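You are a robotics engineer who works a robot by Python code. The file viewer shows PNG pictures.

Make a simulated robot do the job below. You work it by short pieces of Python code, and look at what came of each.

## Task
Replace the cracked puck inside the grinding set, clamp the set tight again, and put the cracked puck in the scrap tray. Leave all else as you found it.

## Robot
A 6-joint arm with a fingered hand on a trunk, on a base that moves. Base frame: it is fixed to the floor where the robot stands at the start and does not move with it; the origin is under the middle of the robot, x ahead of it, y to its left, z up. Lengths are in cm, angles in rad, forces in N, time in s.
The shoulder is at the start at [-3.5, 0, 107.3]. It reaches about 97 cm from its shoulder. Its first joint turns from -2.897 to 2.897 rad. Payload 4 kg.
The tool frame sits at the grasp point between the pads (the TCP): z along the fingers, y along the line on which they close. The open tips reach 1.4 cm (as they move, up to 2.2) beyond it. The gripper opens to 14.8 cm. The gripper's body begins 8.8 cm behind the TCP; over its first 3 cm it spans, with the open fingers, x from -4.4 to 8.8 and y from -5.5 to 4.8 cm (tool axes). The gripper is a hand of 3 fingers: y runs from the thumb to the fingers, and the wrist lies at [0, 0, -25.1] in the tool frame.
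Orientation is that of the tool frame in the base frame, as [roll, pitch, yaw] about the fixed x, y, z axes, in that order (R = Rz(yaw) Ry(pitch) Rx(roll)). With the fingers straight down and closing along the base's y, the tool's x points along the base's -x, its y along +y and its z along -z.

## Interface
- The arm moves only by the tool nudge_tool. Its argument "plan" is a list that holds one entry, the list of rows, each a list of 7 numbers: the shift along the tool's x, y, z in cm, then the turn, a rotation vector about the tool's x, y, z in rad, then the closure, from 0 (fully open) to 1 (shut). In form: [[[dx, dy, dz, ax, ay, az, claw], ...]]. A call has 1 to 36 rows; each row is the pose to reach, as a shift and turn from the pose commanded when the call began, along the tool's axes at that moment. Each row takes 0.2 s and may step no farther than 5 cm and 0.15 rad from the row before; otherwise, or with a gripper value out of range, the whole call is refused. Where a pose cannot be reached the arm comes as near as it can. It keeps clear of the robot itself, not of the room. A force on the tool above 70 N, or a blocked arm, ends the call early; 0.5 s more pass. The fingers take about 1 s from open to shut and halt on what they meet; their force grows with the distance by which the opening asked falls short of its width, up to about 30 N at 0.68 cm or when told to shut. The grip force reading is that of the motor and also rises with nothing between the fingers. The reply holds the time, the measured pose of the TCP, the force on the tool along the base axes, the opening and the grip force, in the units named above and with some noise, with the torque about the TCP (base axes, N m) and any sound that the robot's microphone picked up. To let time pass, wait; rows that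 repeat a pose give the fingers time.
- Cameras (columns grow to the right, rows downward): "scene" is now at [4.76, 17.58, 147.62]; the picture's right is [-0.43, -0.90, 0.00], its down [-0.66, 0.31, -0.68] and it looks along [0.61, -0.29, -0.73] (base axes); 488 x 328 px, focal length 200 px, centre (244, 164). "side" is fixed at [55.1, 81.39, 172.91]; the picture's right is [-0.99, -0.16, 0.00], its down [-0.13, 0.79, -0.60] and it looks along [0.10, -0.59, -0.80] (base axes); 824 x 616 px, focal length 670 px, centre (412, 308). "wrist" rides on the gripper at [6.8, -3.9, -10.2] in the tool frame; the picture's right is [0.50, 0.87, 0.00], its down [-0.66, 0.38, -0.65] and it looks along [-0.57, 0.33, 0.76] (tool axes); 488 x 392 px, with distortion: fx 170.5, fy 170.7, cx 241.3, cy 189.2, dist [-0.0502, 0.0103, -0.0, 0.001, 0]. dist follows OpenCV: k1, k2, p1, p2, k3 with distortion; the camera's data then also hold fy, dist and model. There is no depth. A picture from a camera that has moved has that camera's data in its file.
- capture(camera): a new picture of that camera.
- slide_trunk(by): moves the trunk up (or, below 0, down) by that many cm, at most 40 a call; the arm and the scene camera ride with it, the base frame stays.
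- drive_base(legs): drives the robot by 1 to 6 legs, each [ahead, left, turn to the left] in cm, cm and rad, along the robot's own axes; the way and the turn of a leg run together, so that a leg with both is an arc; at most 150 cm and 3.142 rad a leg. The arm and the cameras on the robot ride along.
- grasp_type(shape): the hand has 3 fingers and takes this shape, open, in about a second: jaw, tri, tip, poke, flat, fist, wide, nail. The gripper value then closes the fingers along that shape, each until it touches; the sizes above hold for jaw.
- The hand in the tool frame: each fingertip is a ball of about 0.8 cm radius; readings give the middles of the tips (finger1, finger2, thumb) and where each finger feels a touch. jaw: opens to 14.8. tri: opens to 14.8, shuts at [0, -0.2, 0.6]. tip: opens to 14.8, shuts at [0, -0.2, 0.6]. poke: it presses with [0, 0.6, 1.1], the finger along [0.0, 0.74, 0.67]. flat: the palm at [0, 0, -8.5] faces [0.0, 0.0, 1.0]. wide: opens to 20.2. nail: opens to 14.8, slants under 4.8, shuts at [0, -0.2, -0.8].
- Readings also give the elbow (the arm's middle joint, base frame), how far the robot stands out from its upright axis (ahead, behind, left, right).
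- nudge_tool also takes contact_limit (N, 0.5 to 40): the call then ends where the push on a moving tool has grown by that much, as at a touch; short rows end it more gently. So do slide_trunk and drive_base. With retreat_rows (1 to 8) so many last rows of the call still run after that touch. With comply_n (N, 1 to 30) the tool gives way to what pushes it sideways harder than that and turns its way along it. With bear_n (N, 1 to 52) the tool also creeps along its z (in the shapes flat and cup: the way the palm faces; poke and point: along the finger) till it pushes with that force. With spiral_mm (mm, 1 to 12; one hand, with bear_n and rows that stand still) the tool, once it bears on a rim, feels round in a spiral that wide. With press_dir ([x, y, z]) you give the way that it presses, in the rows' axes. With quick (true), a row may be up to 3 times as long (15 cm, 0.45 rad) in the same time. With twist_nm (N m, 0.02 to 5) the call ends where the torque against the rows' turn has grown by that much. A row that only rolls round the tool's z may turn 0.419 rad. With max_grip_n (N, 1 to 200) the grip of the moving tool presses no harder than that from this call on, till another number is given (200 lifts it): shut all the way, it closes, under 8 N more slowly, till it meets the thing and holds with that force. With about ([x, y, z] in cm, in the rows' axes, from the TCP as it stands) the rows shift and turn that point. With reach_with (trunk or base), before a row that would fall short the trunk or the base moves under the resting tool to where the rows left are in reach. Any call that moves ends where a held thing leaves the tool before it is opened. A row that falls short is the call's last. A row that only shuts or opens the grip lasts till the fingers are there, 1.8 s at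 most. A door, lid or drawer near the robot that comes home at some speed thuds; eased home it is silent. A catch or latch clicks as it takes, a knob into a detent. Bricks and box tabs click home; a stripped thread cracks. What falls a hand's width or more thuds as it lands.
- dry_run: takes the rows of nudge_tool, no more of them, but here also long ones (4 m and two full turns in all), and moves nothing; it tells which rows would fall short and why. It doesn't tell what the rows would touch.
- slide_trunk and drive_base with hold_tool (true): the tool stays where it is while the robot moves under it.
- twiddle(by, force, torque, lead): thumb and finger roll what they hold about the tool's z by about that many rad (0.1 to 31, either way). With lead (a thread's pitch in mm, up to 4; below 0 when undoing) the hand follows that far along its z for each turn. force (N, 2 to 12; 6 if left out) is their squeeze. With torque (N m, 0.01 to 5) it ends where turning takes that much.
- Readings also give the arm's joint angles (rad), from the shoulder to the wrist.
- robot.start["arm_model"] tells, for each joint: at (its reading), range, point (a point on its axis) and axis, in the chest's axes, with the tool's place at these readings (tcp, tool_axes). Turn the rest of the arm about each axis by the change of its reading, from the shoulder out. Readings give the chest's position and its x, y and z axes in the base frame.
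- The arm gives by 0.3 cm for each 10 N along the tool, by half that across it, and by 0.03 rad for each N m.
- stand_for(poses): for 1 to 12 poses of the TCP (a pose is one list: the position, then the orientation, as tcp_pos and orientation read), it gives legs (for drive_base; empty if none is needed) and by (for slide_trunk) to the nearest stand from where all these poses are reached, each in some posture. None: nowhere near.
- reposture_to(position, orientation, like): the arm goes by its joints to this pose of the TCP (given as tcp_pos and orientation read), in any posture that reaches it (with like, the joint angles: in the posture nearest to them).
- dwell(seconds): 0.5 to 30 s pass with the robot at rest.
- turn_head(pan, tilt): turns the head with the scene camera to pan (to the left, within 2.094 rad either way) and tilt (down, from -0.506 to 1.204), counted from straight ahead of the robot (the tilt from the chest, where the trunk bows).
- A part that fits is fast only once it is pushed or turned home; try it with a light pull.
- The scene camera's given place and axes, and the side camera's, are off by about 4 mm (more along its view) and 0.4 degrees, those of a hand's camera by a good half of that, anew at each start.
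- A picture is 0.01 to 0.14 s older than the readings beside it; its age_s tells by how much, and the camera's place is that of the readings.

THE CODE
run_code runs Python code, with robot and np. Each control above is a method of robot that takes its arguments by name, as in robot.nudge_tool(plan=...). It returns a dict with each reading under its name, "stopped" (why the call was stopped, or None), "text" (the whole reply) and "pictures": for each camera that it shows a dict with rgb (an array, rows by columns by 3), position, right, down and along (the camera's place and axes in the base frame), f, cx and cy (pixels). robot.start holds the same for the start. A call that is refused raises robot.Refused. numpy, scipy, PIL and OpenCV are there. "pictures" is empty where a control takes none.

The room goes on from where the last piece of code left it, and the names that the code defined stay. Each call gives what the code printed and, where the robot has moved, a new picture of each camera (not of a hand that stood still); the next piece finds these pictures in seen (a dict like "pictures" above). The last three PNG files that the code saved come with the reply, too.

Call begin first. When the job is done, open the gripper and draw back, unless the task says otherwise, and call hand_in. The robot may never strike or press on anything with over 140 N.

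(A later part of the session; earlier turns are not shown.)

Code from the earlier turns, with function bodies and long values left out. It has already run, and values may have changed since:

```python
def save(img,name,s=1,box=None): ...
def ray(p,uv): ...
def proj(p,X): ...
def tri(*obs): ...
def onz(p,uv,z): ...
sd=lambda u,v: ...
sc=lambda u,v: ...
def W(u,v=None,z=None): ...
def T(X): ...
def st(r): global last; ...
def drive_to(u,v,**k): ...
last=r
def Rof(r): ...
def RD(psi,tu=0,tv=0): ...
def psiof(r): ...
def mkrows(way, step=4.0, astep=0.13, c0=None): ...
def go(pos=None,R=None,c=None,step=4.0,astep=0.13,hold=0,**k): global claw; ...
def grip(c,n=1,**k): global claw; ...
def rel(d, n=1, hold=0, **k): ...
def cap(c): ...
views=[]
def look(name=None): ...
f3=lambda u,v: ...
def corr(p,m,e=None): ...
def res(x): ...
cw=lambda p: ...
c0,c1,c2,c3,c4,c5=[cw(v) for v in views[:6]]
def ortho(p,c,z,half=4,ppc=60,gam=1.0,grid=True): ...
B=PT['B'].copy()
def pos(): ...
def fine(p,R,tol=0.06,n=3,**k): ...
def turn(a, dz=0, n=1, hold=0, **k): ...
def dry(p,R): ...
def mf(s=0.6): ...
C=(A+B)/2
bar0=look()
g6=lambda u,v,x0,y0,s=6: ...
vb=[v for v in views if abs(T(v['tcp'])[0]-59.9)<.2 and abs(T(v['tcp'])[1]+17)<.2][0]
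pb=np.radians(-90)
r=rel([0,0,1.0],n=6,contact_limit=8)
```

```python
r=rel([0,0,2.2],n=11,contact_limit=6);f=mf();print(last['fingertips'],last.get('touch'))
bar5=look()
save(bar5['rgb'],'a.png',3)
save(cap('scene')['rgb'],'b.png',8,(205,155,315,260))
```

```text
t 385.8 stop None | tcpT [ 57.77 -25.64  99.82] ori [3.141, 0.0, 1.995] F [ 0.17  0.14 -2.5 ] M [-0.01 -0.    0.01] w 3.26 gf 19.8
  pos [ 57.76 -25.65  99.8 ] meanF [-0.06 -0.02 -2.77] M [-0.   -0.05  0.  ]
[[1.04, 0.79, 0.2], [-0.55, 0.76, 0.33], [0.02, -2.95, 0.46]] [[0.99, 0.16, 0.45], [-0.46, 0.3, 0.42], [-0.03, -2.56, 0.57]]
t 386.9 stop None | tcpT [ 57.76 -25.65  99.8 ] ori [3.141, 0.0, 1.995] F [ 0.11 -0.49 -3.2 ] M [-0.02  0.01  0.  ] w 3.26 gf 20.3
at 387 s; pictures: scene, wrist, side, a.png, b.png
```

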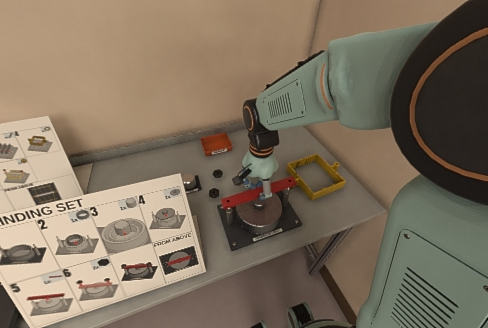

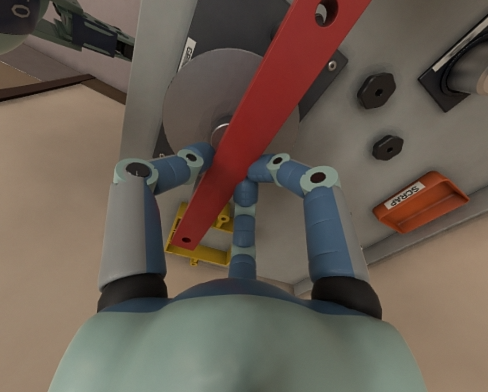

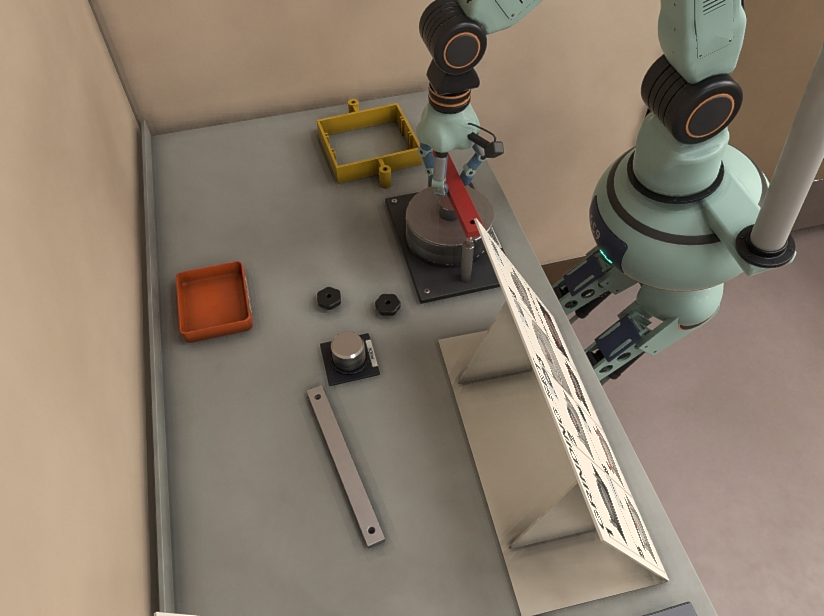

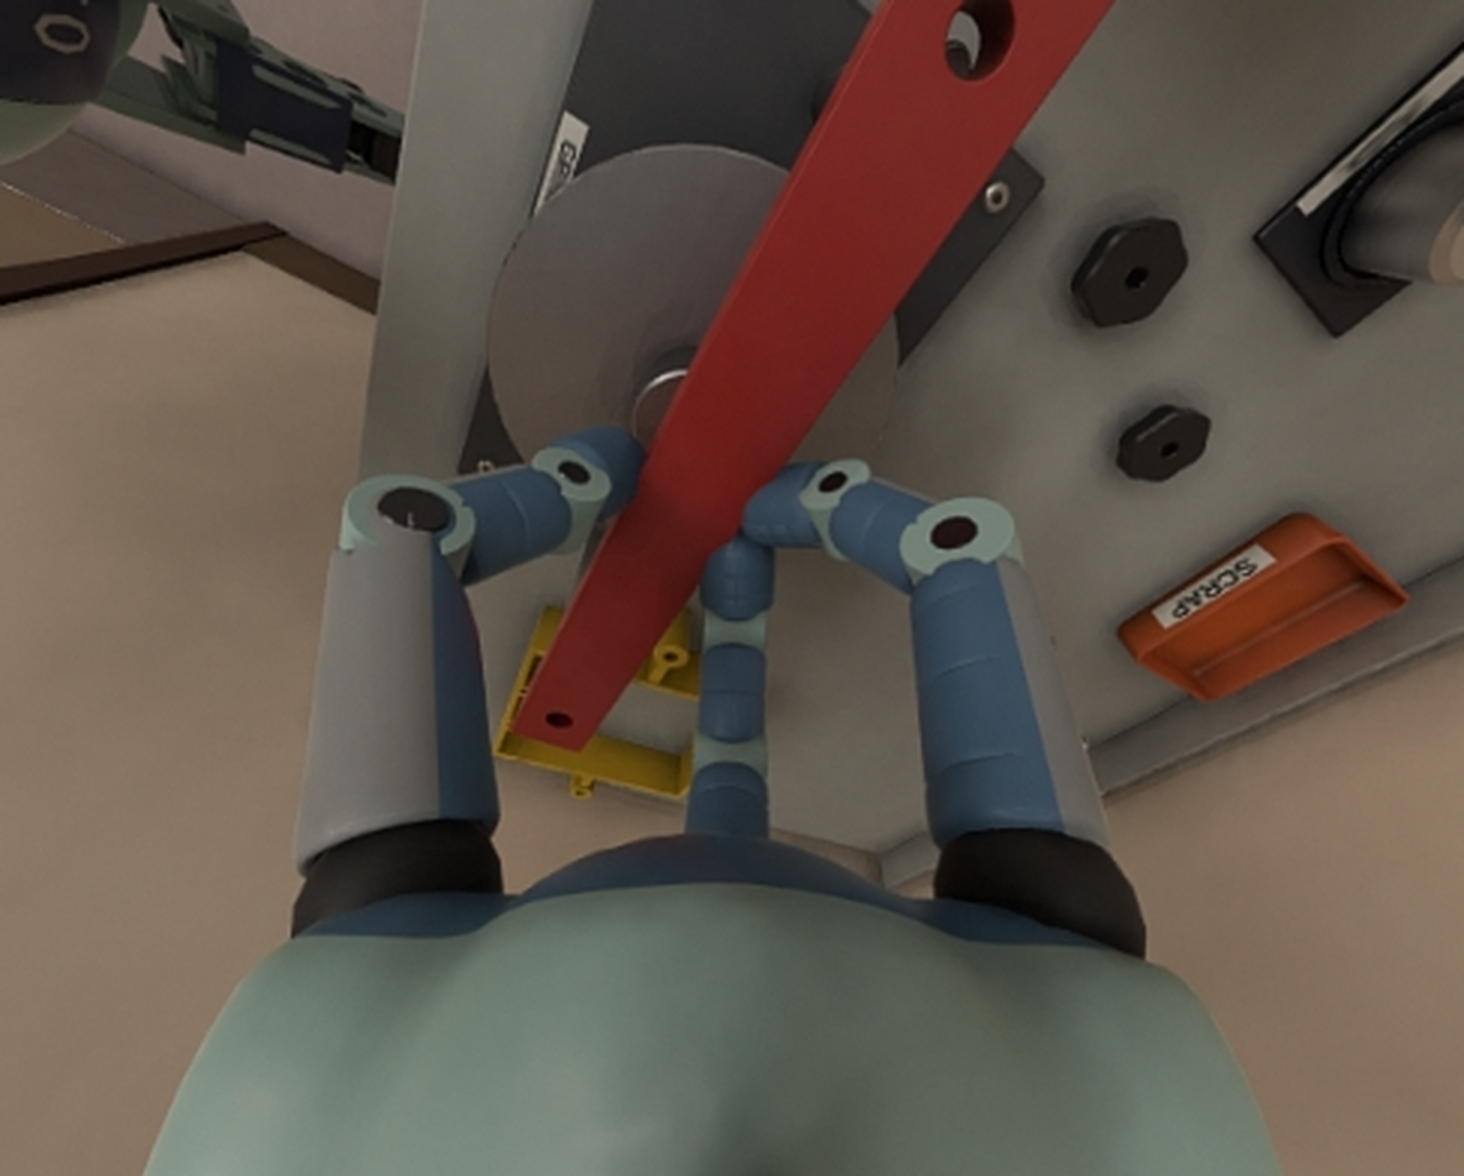

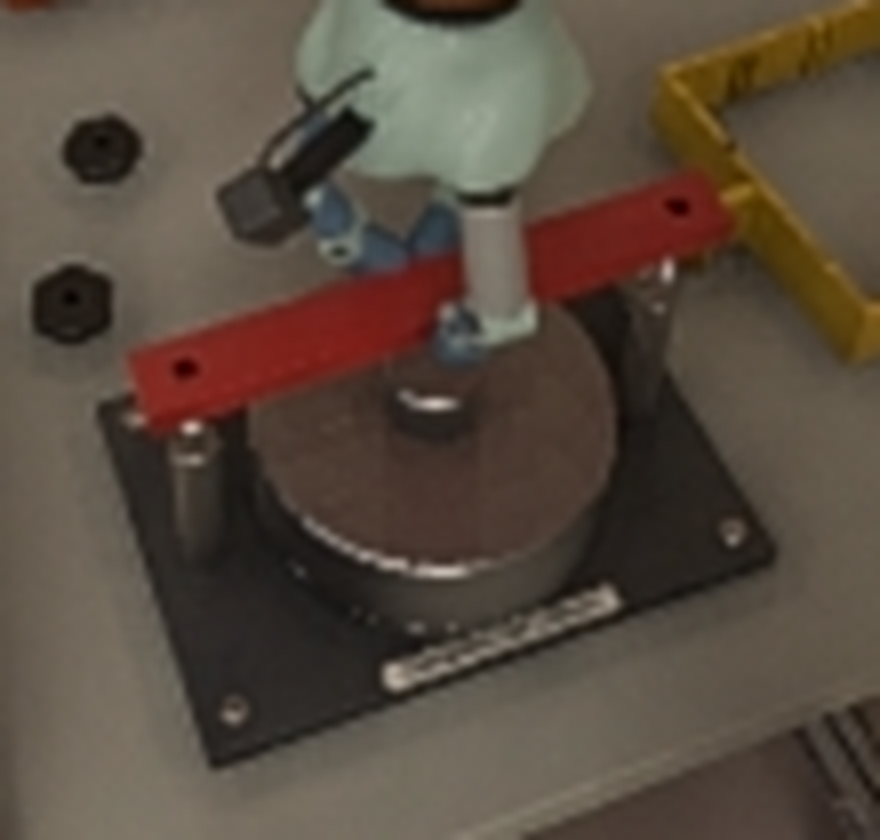

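```python
go([57.8,-25.7,102.5],pb,step=1.5)
go([76,-33,102.5],pb,step=2)
go([79.5,-38.8,102.5],0.0,step=2,astep=0.08)
mf();bar6=look()
r=go([79.5,-38.8,88],0.0,step=2.5,contact_limit=5);assert not r['stopped']
r=rel([0,0,-2.4],n=20,contact_limit=3.5);f=mf();print(last['fingertips'],last.get('touch'))
```

```text
t 387.8 stop None | tcpT [ 57.62 -25.67 102.38] ori [3.141, 0.0, 1.995] F [-0.5   1.32 -2.1 ] M [-0.06 -0.02  0.01] w 3.26 gf 20.0
t 390.3 stop None | tcpT [ 76.04 -33.16 102.61] ori [-3.14, -0.001, 1.995] F [ 0.68 -0.2  -2.  ] M [ 0.01 -0.06  0.01] w 3.26 gf 20.1
t 394.6 stop None | tcpT [ 79.51 -38.83 102.36] ori [3.14, 0.001, -2.715] F [ 0.83  0.39 -2.6 ] M [ 0.06  0.01 -0.05] w 3.26 gf 20.0
  pos [ 79.5  -38.81 102.35] meanF [ 0.39  0.22 -2.64] M [0.   0.01 0.02]
t 395.7 stop None | tcpT [ 79.5  -38.81 102.35] ori [3.14, 0.001, -2.716] F [ 0.16  0.36 -2.9 ] M [ 0.03 -0.01  0.  ] w 3.26 gf 20.1
t 401.9 stop None | tcpT [ 79.53 -38.68  88.04] ori [3.14, 0.001, -2.716] F [-0.17 -0.14 -2.3 ] M [ 0.02  0.02 -0.04] w 3.26 gf 19.5
t 405.9 stop stopped in row 17: the force on the tool changed by as much as was asked; the commanded pose now lies on the row's line, as far along as the tool got | tcpT [ 79.62 -38.78  86.41] ori [-3.141, -0.001, -2.716] F [-0.74  0.55 -2.4 ] M [ 0.02 -0.03  0.02] w 3.24 gf 19.9
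  pos [ 79.62 -38.79  86.42] meanF [ 0.02 -0.17 -2.02] M [ 0.01 -0.02  0.  ]
[[1.14, 0.72, 0.25], [-0.55, 0.76, 0.33], [0.02, -2.95, 0.46]] [[1.12, 0.26, 0.54], [-0.52, 0.33, 0.42], [0.0, -2.63, 0.53]]
at 406 s; pictures: scene, wrist, side
```

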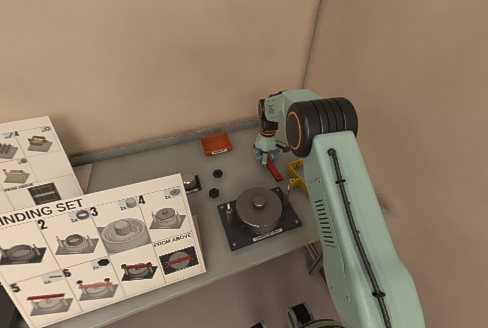

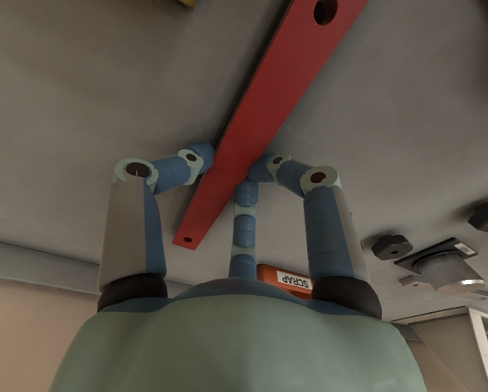

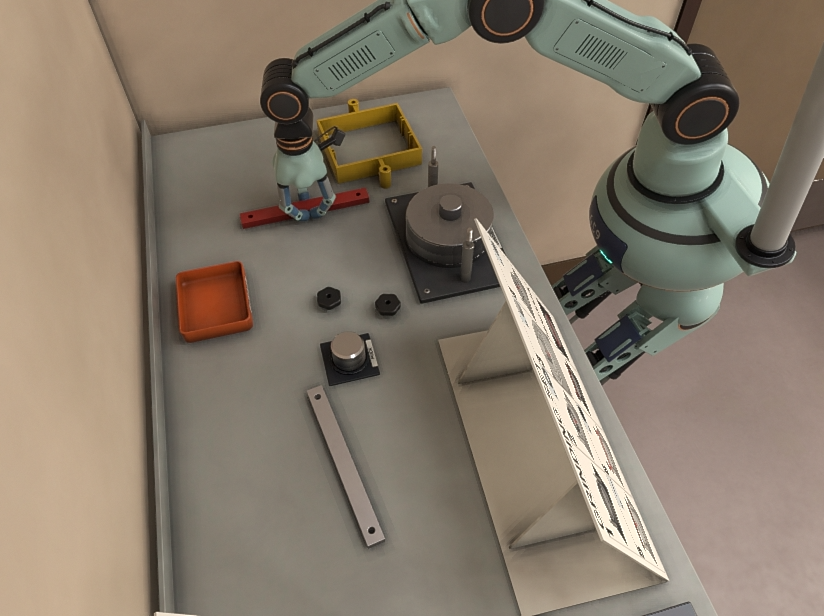

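```python
for i in range(5):
    if f[2]>0:break
    r=rel([0,0,-0.08]);f=mf()
BARP=pos().copy()
grip(1.0,2,max_grip_n=4)
rows=[[0,0,0,0,0,0,c] for c in (0.8,0.72)]+[[0,0,-0.15,0,0,0,0.62],[0,0,-0.3,0,0,0,0.5],[0,0,-0.3,0,0,0,0.5]]
st(robot.nudge_tool(plan=[rows]));claw=0.5
rel([0,0,4],n=3)
bar7=look()
go([76,-37,103],None)
go([C[0],C[1],101],np.radians(-30),hold=1)
r=st(robot.grasp_type(shape='tri'));claw=0
grip(0.5)
lid0=look()
save(bar7['rgb'],'a.png',2);save(lid0['rgb'],'b.png',3)
```

```text
t 406.9 stop None | tcpT [ 79.63 -38.81  86.39] ori [3.141, 0.0, -2.719] F [-0.81  0.15  2.3 ] M [-0.09 -0.01 -0.04] w 3.27 gf 20.3
  pos [ 79.63 -38.8   86.38] meanF [-0.07  0.18  2.17] M [-0.09 -0.    0.  ]
t 408.4 stop None | tcpT [ 79.63 -38.8   86.42] ori [-3.138, -0.001, -2.717] F [0.2  0.68 2.3 ] M [-0.14  0.03 -0.03] w 3.33 gf 5.4
t 410.9 stop None | tcpT [ 79.62 -38.79  86.53] ori [-3.138, -0.001, -2.717] F [-0.4  -1.13 -1.1 ] M [-0.01  0.    0.03] w 7.58 gf 0.1
t 411.9 stop None | tcpT [ 79.39 -38.75  90.46] ori [-3.136, 0.001, -2.717] F [ 0.08  0.18 -0.3 ] M [ 0.01 -0.03 -0.03] w 7.47 gf 0.1
t 412.4 stop None | tcpT [ 79.4  -38.76  90.47] ori [-3.138, -0.001, -2.717] F [ 0.02 -0.45  0.8 ] M [-0.02 -0.02 -0.02] w 7.47 gf 0.1
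t 413.5 stop None | tcpT [ 75.85 -36.92 103.11] ori [-3.136, 0.001, -2.717] F [-0.31  0.03  0.3 ] M [-0.01  0.03 -0.01] w 7.47 gf 0.1
t 415.5 stop None | tcpT [ 56.65 -25.79 100.91] ori [-3.141, -0.005, 3.045] F [ 0.32 -0.26  0.  ] M [0.02 0.01 0.02] w 7.47 gf 0.0
t 416.4 stop None | tcpT [ 56.64 -25.83 100.91] ori [-3.141, -0.005, 3.045] F [ 0.44  0.24 -0.1 ] M [-0.03  0.01  0.06] w 14.04 gf 0.1
t 418.6 stop None | tcpT [ 56.64 -25.83 100.91] ori [-3.141, -0.005, 3.045] F [0.2  0.68 0.2 ] M [-0.01  0.03 -0.04] w 7.32 gf 0.0
t 419.1 stop None | tcpT [ 56.64 -25.83 100.91] ori [-3.141, -0.005, 3.045] F [-0.26 -0.32 -0.7 ] M [-0.03  0.03  0.01] w 7.34 gf 0.0
at 419 s; pictures: scene, wrist, side, a.png, b.png
```

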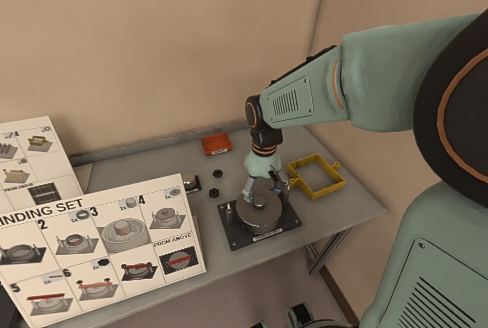

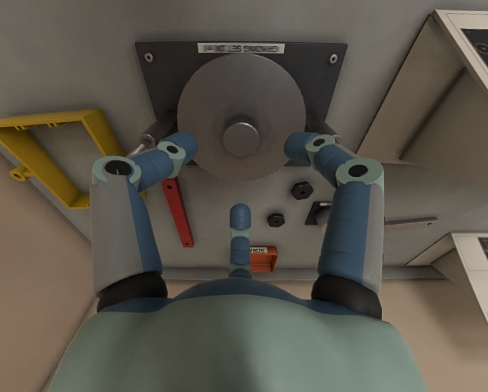

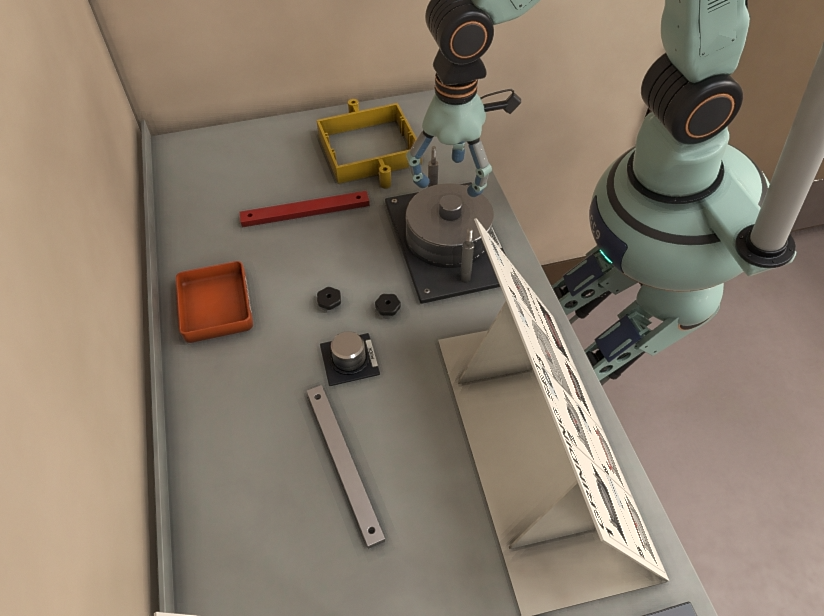

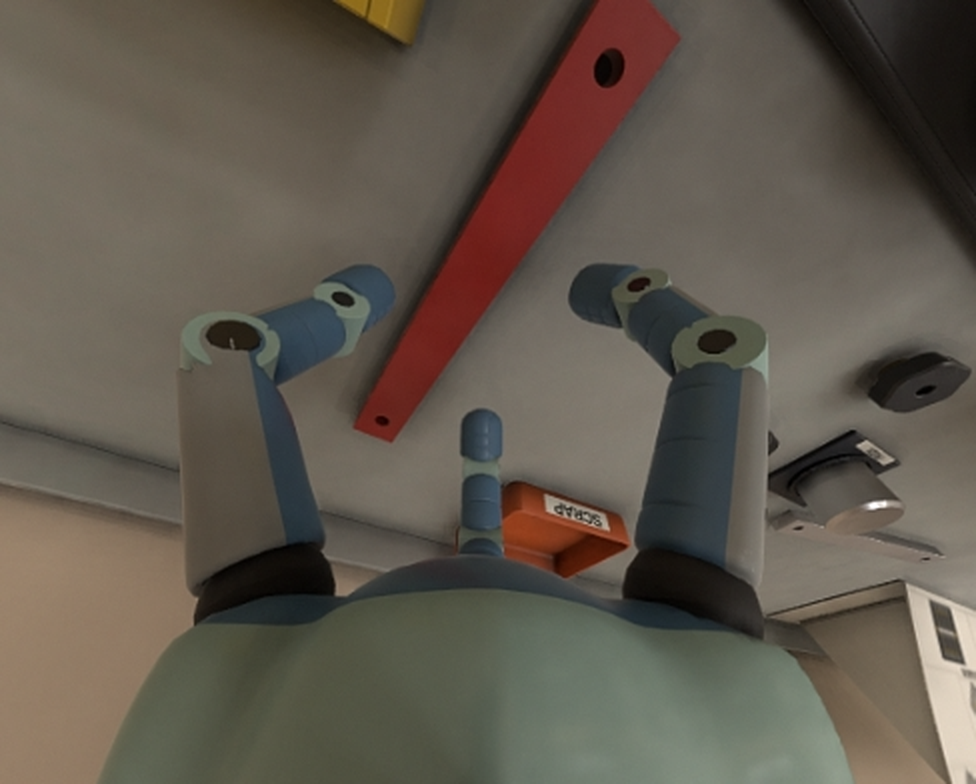

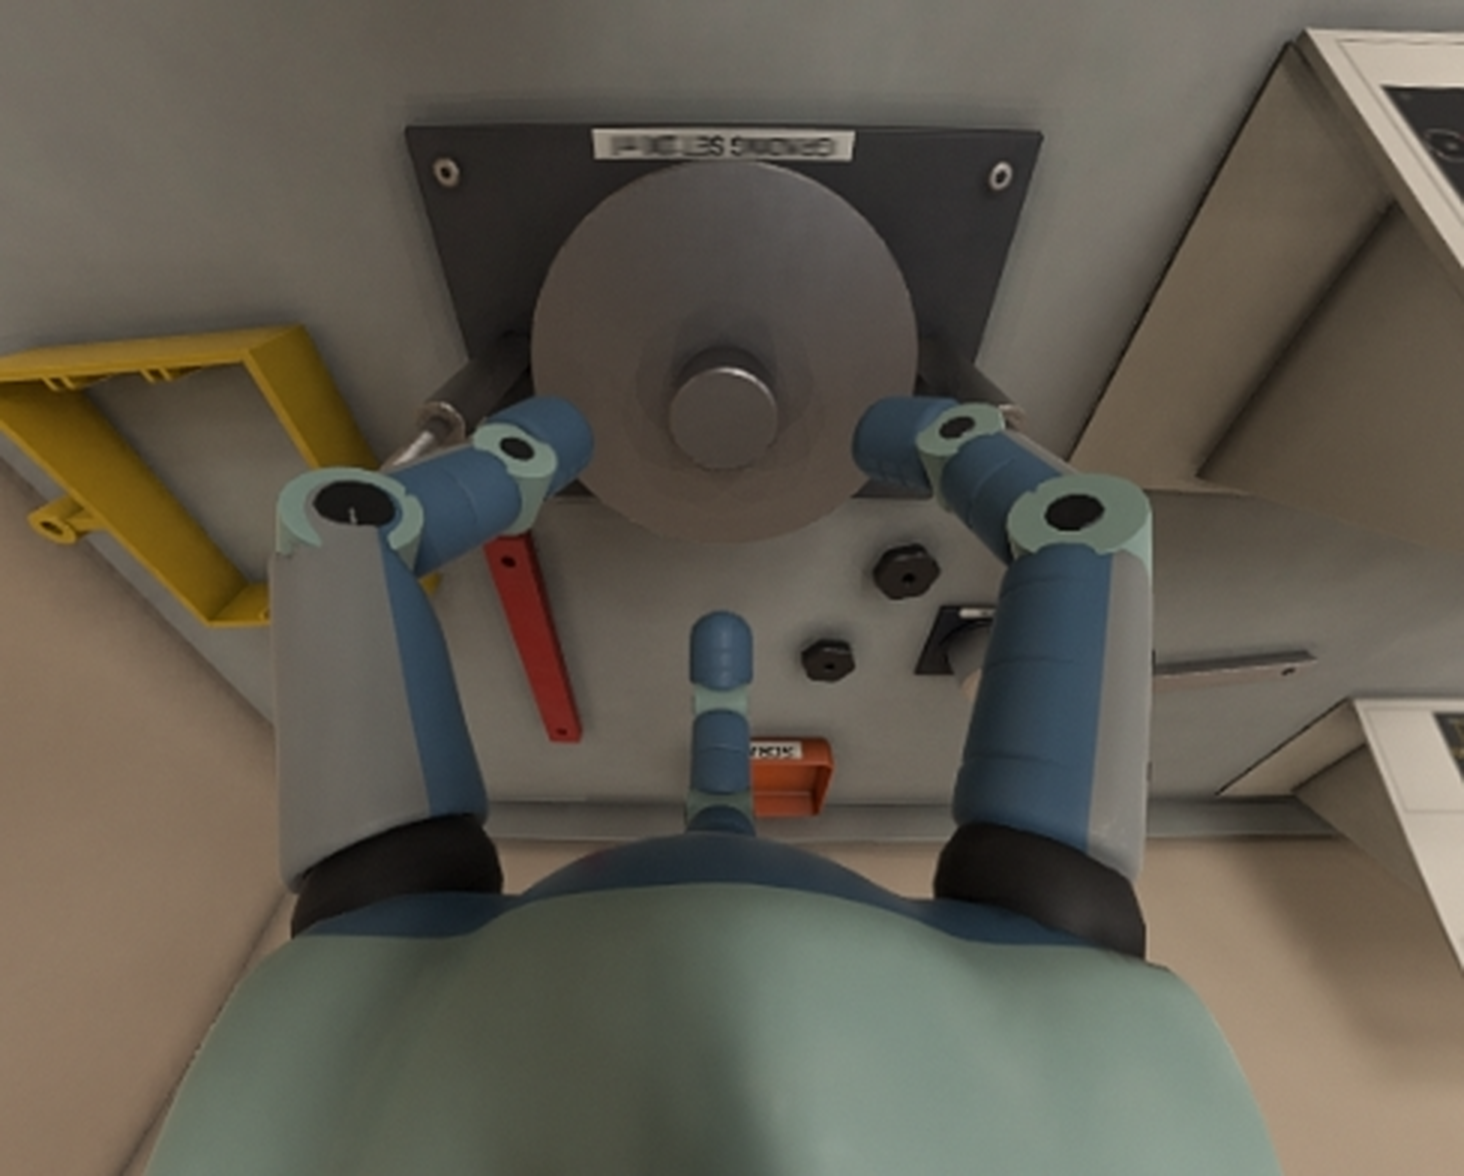

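```python
save(np.hstack([ortho(cw(lid0),C,94.65,3,100,.8),ortho(cw(lid0),C,91.9,9,100/3,.8)]),'a.png')
pl=np.radians(-30)
grip(0.62)
r=go([C[0],C[1],93.7],pl,step=1.5,contact_limit=4);assert not r['stopped']
r=grip(1.0,2,max_grip_n=8);print(r['fingertips'],r.get('touch'));mf()
r=grip(1.0,2,max_grip_n=30);print(r['fingertips'],r.get('touch'));f0=mf()
LIDG=pos().copy();lid1=look()
r=rel([0,0,0.8],n=4);mf();print(r['fingertips'],r.get('touch'))
```

```text
t 420.1 stop None | tcpT [ 56.64 -25.83 100.91] ori [-3.141, -0.005, 3.045] F [0.26 0.32 0.2 ] M [-0.01  0.    0.  ] w 5.69 gf 0.0
t 423.4 stop None | tcpT [ 57.09 -25.89  93.89] ori [3.141, -0.002, 3.039] F [ 0.04 -1.12  0.8 ] M [-0.01 -0.04  0.02] w 5.66 gf 0.0
t 424.9 stop None | tcpT [ 57.13 -25.89  93.9 ] ori [3.141, 0.0, 3.039] F [ 0.72 -0.11 -0.8 ] M [-0.02  0.01  0.  ] w 3.52 gf 5.0
[[2.34, 1.39, 0.66], [-1.84, 1.02, 0.63], [-0.09, -2.74, 0.61]] [[1.98, 0.92, 0.69], [-1.23, 0.62, 0.59], [0.25, -2.09, 0.49]]
  pos [ 57.1  -25.92  93.88] meanF [ 0.53 -1.33  0.22] M [-0.02  0.02  0.01]
t 426.4 stop None | tcpT [ 57.13 -25.94  93.84] ori [3.141, -0.004, 3.041] F [ 1.31 -2.45  0.4 ] M [-0.01  0.02  0.12] w 3.35 gf 30.0
[[2.19, 1.44, 0.48], [-1.61, 0.91, 0.52], [0.06, -2.49, 0.51]] [[1.86, 1.07, 0.52], [-1.17, 0.72, 0.47], [0.18, -1.98, 0.47]]
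  pos [ 57.04 -25.91  93.75] meanF [ 1.59 -2.47 -0.06] M [0.   0.01 0.02]
t 427.5 stop None | tcpT [ 57.04 -25.91  93.75] ori [3.141, -0.004, 3.041] F [ 1.45 -2.63  0.7 ] M [ 0.01 -0.02  0.05] w 3.4 gf 30.0
t 428.6 stop None | tcpT [ 57.07 -25.97  94.34] ori [3.139, -0.002, 3.041] F [ -0.18   0.08 -11.4 ] M [-0.01 -0.02 -0.03] w 3.36 gf 30.2
  pos [ 57.09 -25.98  94.33] meanF [ -0.28   0.03 -11.29] M [ 0.03 -0.07 -0.01]
[[2.19, 1.44, 0.48], [-1.61, 0.91, 0.52], [0.02, -2.4, 0.57]] [[1.91, 1.15, 0.55], [-1.1, 0.86, 0.51], [0.15, -1.93, 0.49]]
at 429 s; pictures: scene, wrist, side, a.png
```

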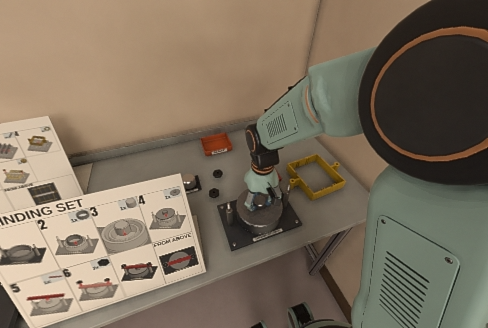

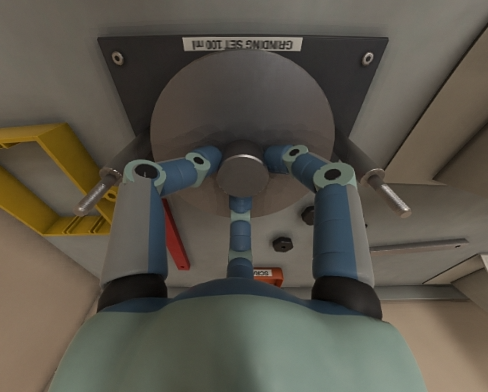

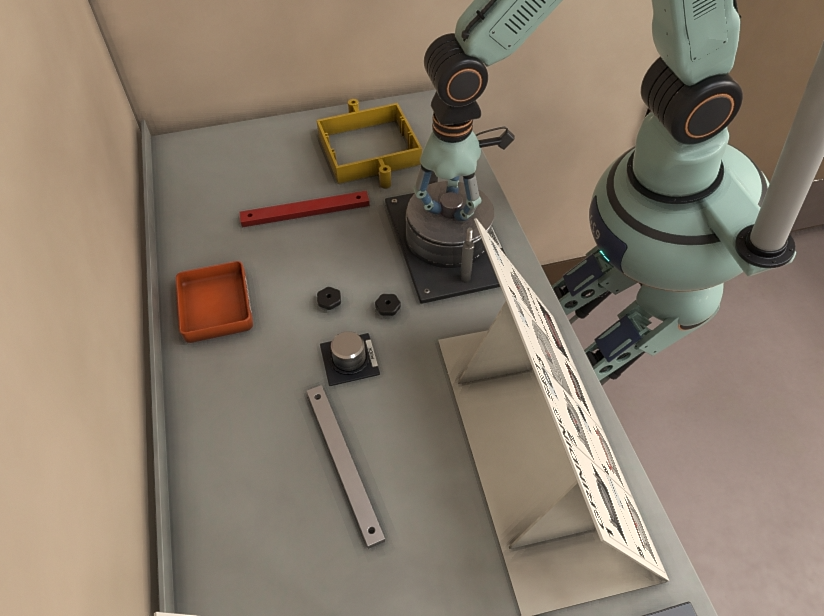

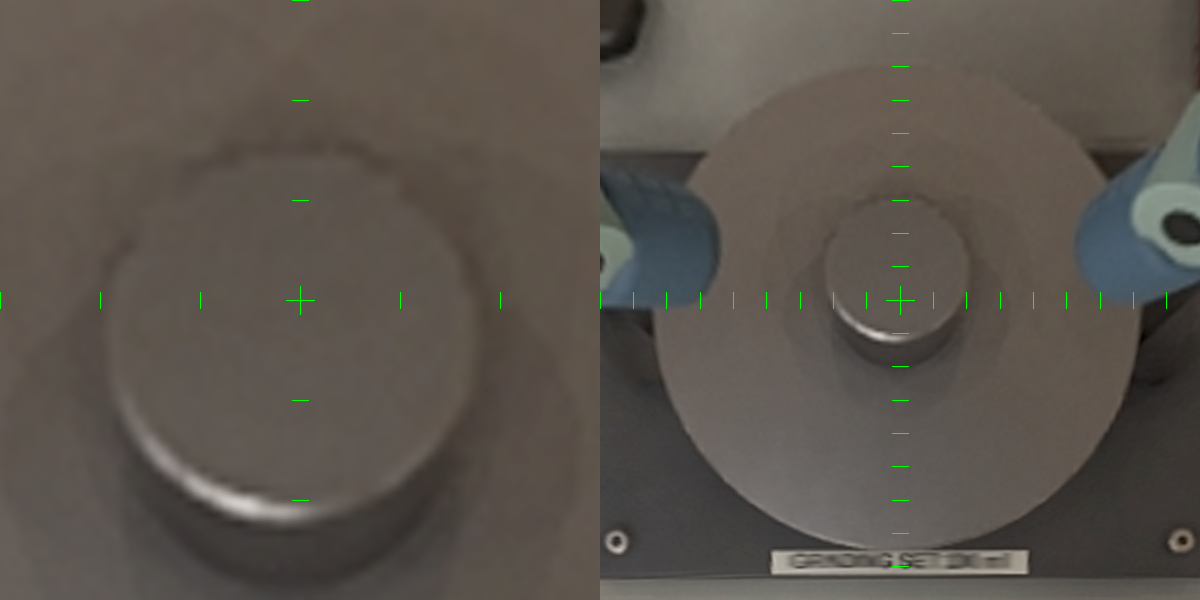

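```python
r=rel([0,0,3],n=6,contact_limit=8);assert not r['stopped']
r=go([57,-25.9,103],pl,step=1.5);mf();print(r['fingertips'],r.get('touch'))
lid2=look()
save(cap('scene')['rgb'],'a.png',8,(205,155,315,260))
r=go([74.5,-28.5,103],pl,step=1.5,hold=1);mf()
lid3=look()
save(cap('side')['rgb'],'b.png',6,(330,140,530,310))
save(lid3['rgb'],'c.png',2)
```

```text
t 430.8 stop None | tcpT [ 56.9  -26.04  97.59] ori [3.141, -0.001, 3.039] F [ -0.08  -0.18 -11.8 ] M [ 0.01 -0.06 -0.01] w 3.36 gf 30.1
t 432.0 stop None | tcpT [ 56.99 -25.73 102.99] ori [3.141, -0.001, 3.039] F [ -0.56   0.69 -11.  ] M [ 0.02 -0.06  0.03] w 3.36 gf 30.5
  pos [ 56.97 -25.75 102.95] meanF [  0.37   0.06 -11.2 ] M [-0.02 -0.04  0.  ]
[[2.28, 1.44, 0.51], [-1.51, 0.88, 0.47], [0.02, -2.4, 0.57]] [[1.87, 1.07, 0.55], [-1.1, 0.83, 0.47], [0.25, -1.97, 0.53]]
t 433.1 stop None | tcpT [ 56.97 -25.75 102.95] ori [3.141, -0.001, 3.039] F [ -0.31   0.03 -12.1 ] M [ 0.   -0.11 -0.02] w 3.38 gf 30.0
t 436.0 stop None | tcpT [ 74.59 -28.67 103.2 ] ori [-3.14, -0.001, 3.039] F [  0.21  -0.75 -11.2 ] M [-0.03 -0.09 -0.03] w 3.34 gf 30.1
  pos [ 74.61 -28.65 103.2 ] meanF [  0.1    0.23 -11.44] M [ 0.03 -0.08  0.  ]
t 437.1 stop None | tcpT [ 74.62 -28.66 103.2 ] ori [3.141, -0.001, 3.039] F [ -0.86  -0.93 -11.6 ] M [-0.02 -0.06 -0.02] w 3.31 gf 29.4
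at 437 s; pictures: scene, wrist, side, a.png, b.png, c.png
```

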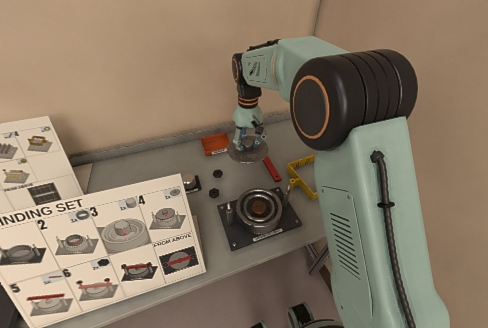

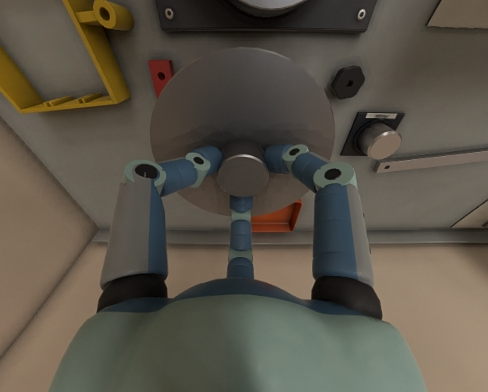

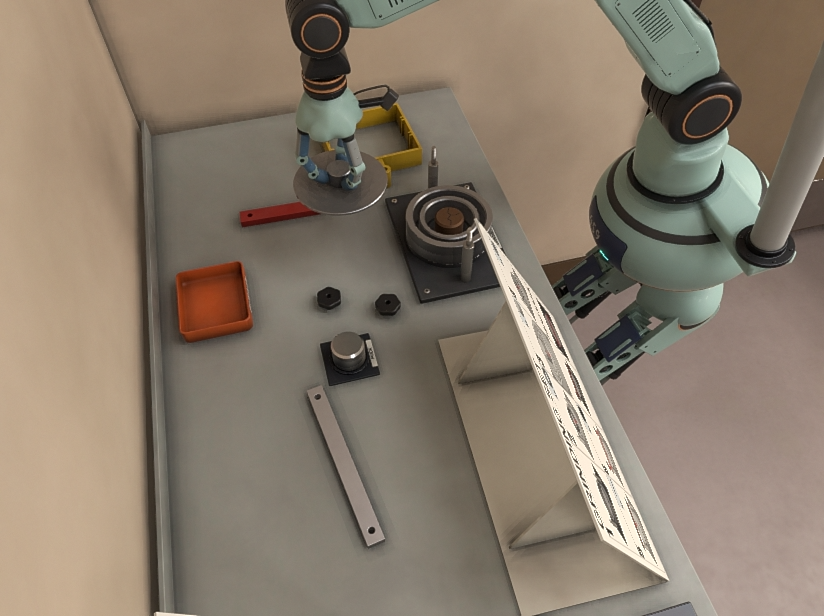

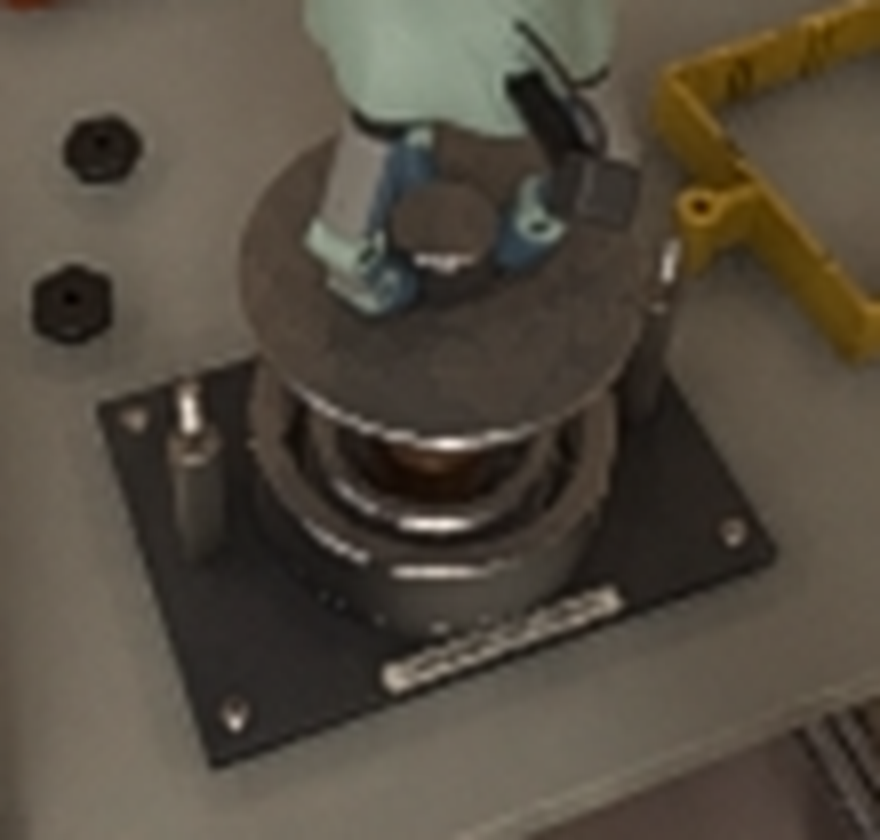

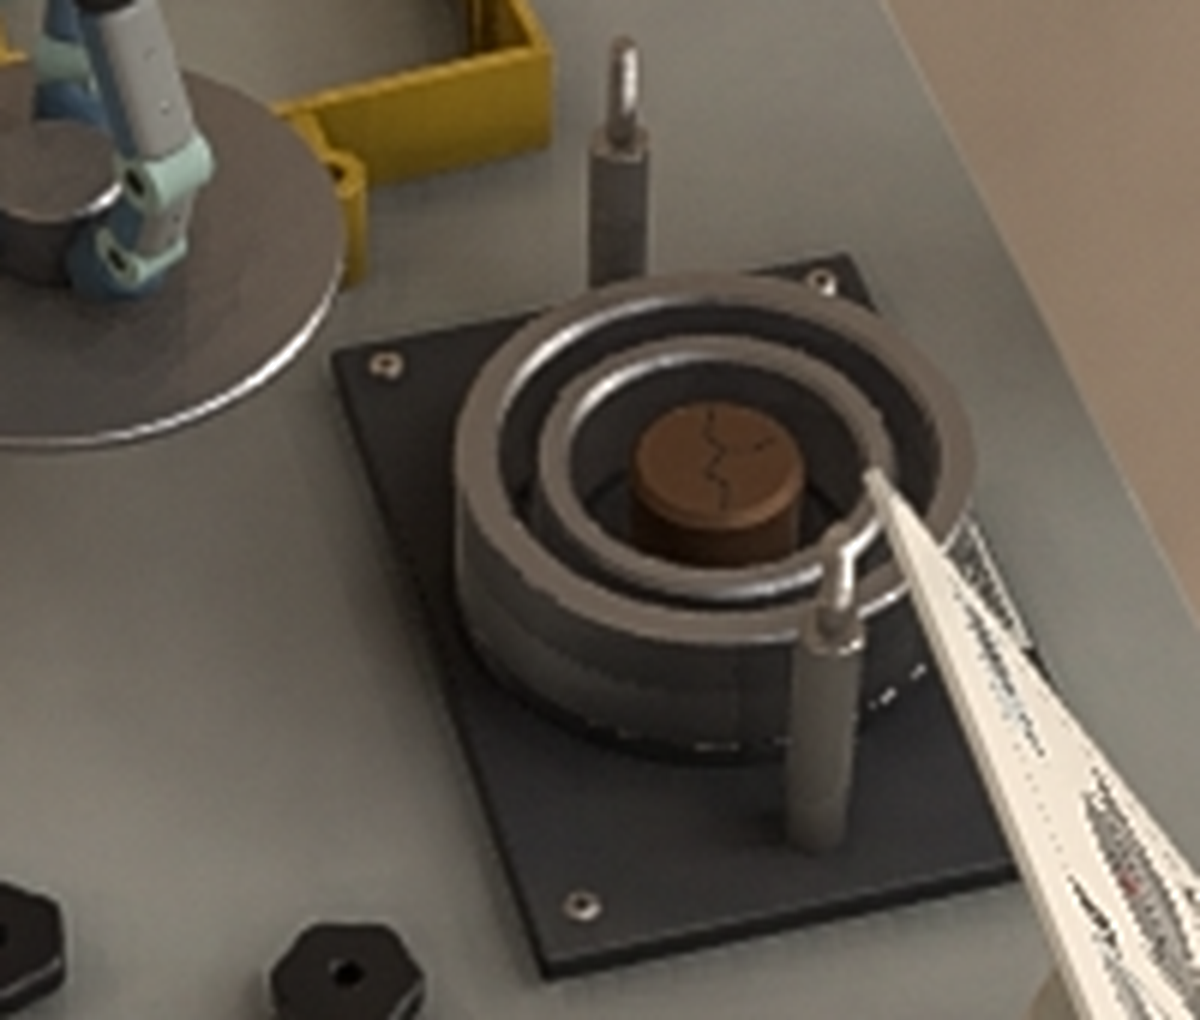

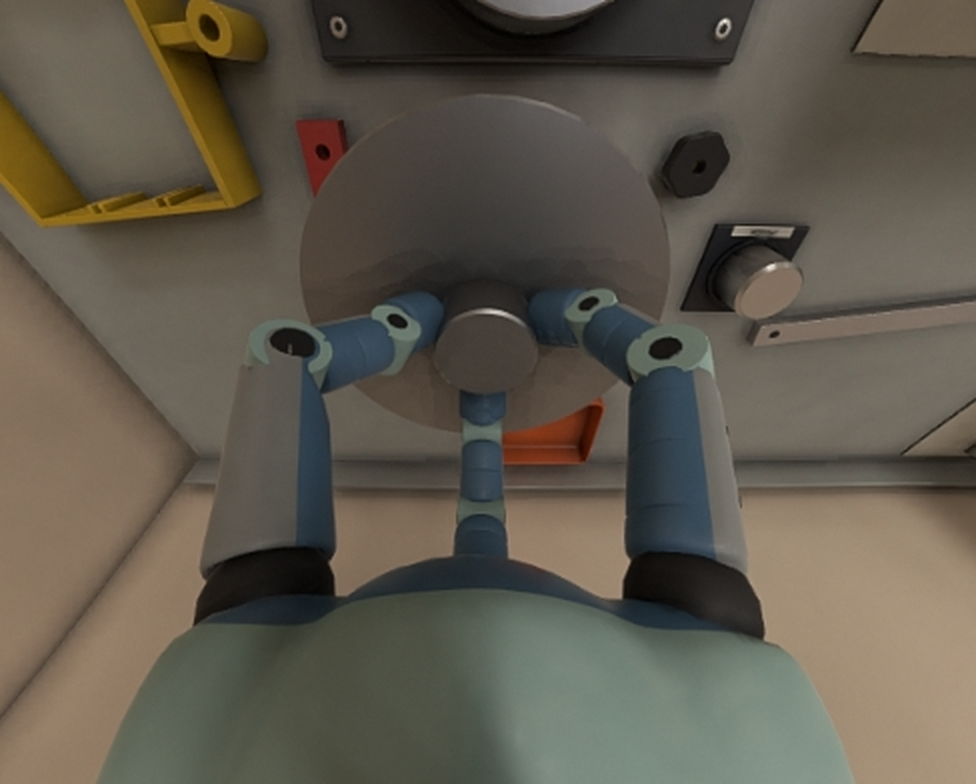

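```python
r=go([74.6,-28.5,90.5],pl,step=2.5,contact_limit=6);assert not r['stopped']
r=rel([0,0,-3.6],n=24,contact_limit=8);f=mf()
for i in range(8):
    if f[2]>-1.5:break
    r=rel([0,0,-0.1]);f=mf()
print(last['fingertips'])
```

```text
t 443.1 stop None | tcpT [ 74.81 -28.21  90.58] ori [3.141, 0.002, 3.045] F [ -0.33   0.48 -11.  ] M [-0.02 -0.09  0.01] w 3.31 gf 29.9
t 448.2 stop stopped in row 23: the force on the tool changed by as much as was asked; the commanded pose now lies on the row's line, as far along as the tool got | tcpT [ 74.67 -28.25  87.58] ori [3.141, 0.003, 3.045] F [ -0.59   0.16 -10.6 ] M [-0.02 -0.17  0.  ] w 3.31 gf 29.4
  pos [ 74.68 -28.25  87.59] meanF [ -0.36  -0.14 -10.6 ] M [ 0.02 -0.08 -0.03]
t 449.3 stop None | tcpT [ 74.64 -28.28  87.58] ori [3.139, 0.003, 3.045] F [ 0.02  0.54 -9.6 ] M [-0.01 -0.14 -0.02] w 3.31 gf 29.9
  pos [ 74.63 -28.29  87.58] meanF [ 0.53  0.16 -9.52] M [ 0.03 -0.12  0.03]
t 450.3 stop None | tcpT [ 74.64 -28.29  87.57] ori [3.139, 0.003, 3.045] F [ 0.3   0.41 -6.9 ] M [-0.01 -0.09  0.  ] w 3.31 gf 30.2
  pos [ 74.64 -28.29  87.57] meanF [-0.59  0.08 -6.67] M [-0.01 -0.09  0.02]
t 451.4 stop None | tcpT [ 74.64 -28.29  87.54] ori [3.139, 0.003, 3.045] F [-1.63  0.52 -1.  ] M [ 0.02 -0.1   0.02] w 3.31 gf 30.2
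  pos [ 74.63 -28.29  87.54] meanF [-1.06 -0.38 -1.21] M [-0.   -0.08  0.02]
[[2.25, 1.35, 0.51], [-1.53, 0.96, 0.5], [0.02, -2.4, 0.57]]
at 452 s; pictures: scene, wrist, side
```

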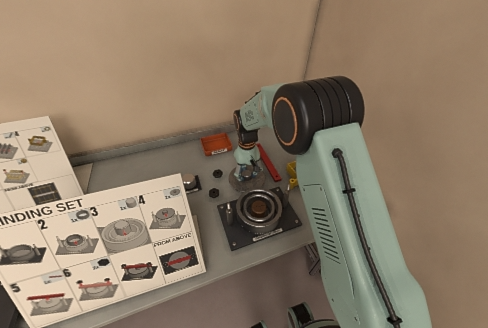

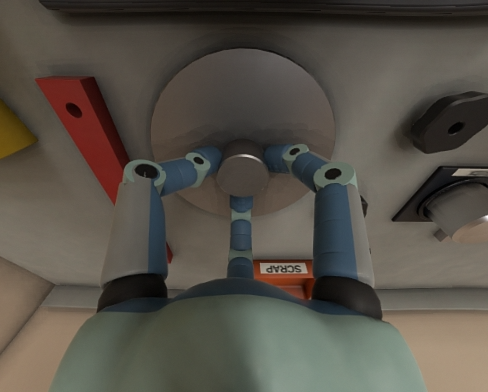

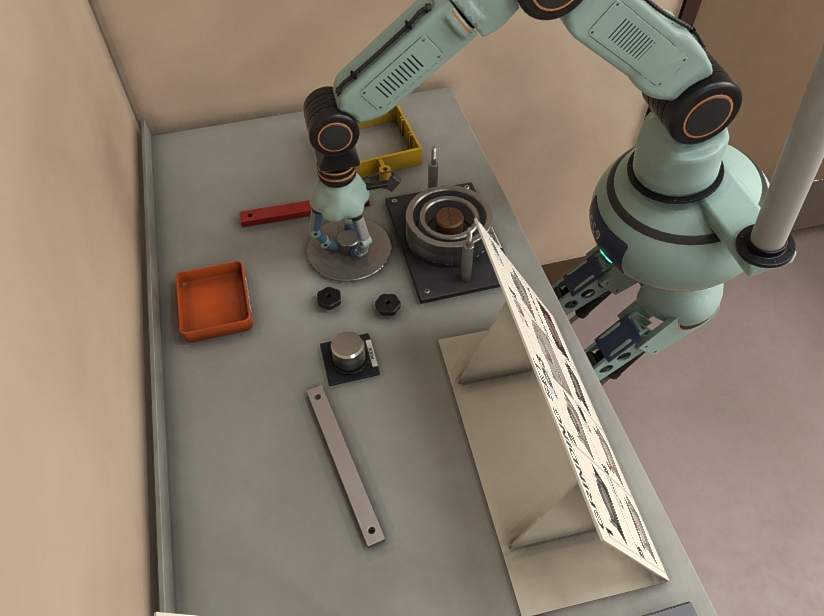

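```python
LIDP=pos().copy()
grip(1.0,2,max_grip_n=8)
grip(0.62,2)
rel([0,0,4],n=3);lid4=look()
go([73,-28,103],None)
go([C[0]+5,C[1],101],np.radians(-30),0.3,hold=1);b0=look()
go([C[0],C[1],101],np.radians(-30),0.3,hold=1);b1=look()
go([C[0],C[1],101.5],np.radians(-150),0.3,hold=1);b2=look()
save(b0['rgb'],'a.png',4,(120,0,370,220));save(b1['rgb'],'b.png',4,(120,0,370,220));save(b2['rgb'],'c.png',4,(120,0,370,220))
```

```text
t 452.9 stop None | tcpT [ 74.64 -28.26  87.58] ori [3.141, 0.003, 3.045] F [0.02 0.54 0.3 ] M [-0.04 -0.08  0.04] w 3.36 gf 9.5
t 456.1 stop None | tcpT [ 74.55 -28.37  87.83] ori [3.141, 0.002, 3.045] F [-0.1   0.26  0.4 ] M [-0.02  0.01 -0.02] w 5.58 gf 0.1
t 457.1 stop None | tcpT [ 74.49 -28.51  90.98] ori [3.141, 0.002, 3.045] F [-0.05  0.13 -1.3 ] M [-0.01 -0.02 -0.03] w 5.58 gf 0.0
t 457.6 stop None | tcpT [ 74.47 -28.51  90.95] ori [3.141, 0.002, 3.045] F [-0.04 -0.09  0.1 ] M [-0.   -0.01  0.01] w 5.58 gf 0.2
t 458.8 stop None | tcpT [ 73.1  -27.75 103.23] ori [3.139, 0.004, 3.045] F [-0.16  0.62  0.1 ] M [0.01 0.02 0.03] w 5.58 gf 0.0
t 460.0 stop None | tcpT [ 61.41 -26.05 101.03] ori [3.137, 0.004, 3.045] F [-0.01 -0.76 -0.2 ] M [ 0.    0.03 -0.02] w 10.01 gf 0.0
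t 460.5 stop None | tcpT [ 61.39 -26.05 101.04] ori [3.139, 0.003, 3.045] F [-0.24  0.44  0.5 ] M [-0.01  0.    0.02] w 10.01 gf 0.1
t 461.6 stop None | tcpT [ 56.74 -25.74 100.85] ori [-3.135, -0.002, 3.038] F [ 0.34 -0.7  -0.9 ] M [ 0.   -0.02  0.03] w 10.01 gf 0.1
t 462.1 stop None | tcpT [ 56.79 -25.86 101.07] ori [-3.135, -0.002, 3.038] F [ 0.31  1.18 -0.1 ] M [-0.03 -0.02 -0.02] w 10.01 gf 0.1
t 465.8 stop None | tcpT [ 56.49 -25.7  101.35] ori [-3.139, 0.001, 0.945] F [ 0.93 -0.86 -0.2 ] M [0.03 0.01 0.  ] w 10.01 gf 0.1
t 466.3 stop None | tcpT [ 56.5  -25.7  101.35] ori [-3.14, 0.002, 0.948] F [-0.02 -0.54  0.  ] M [ 0.03 -0.03 -0.01] w 10.01 gf 0.1
at 466 s; pictures: scene, wrist, side, a.png, b.png, c.png
```

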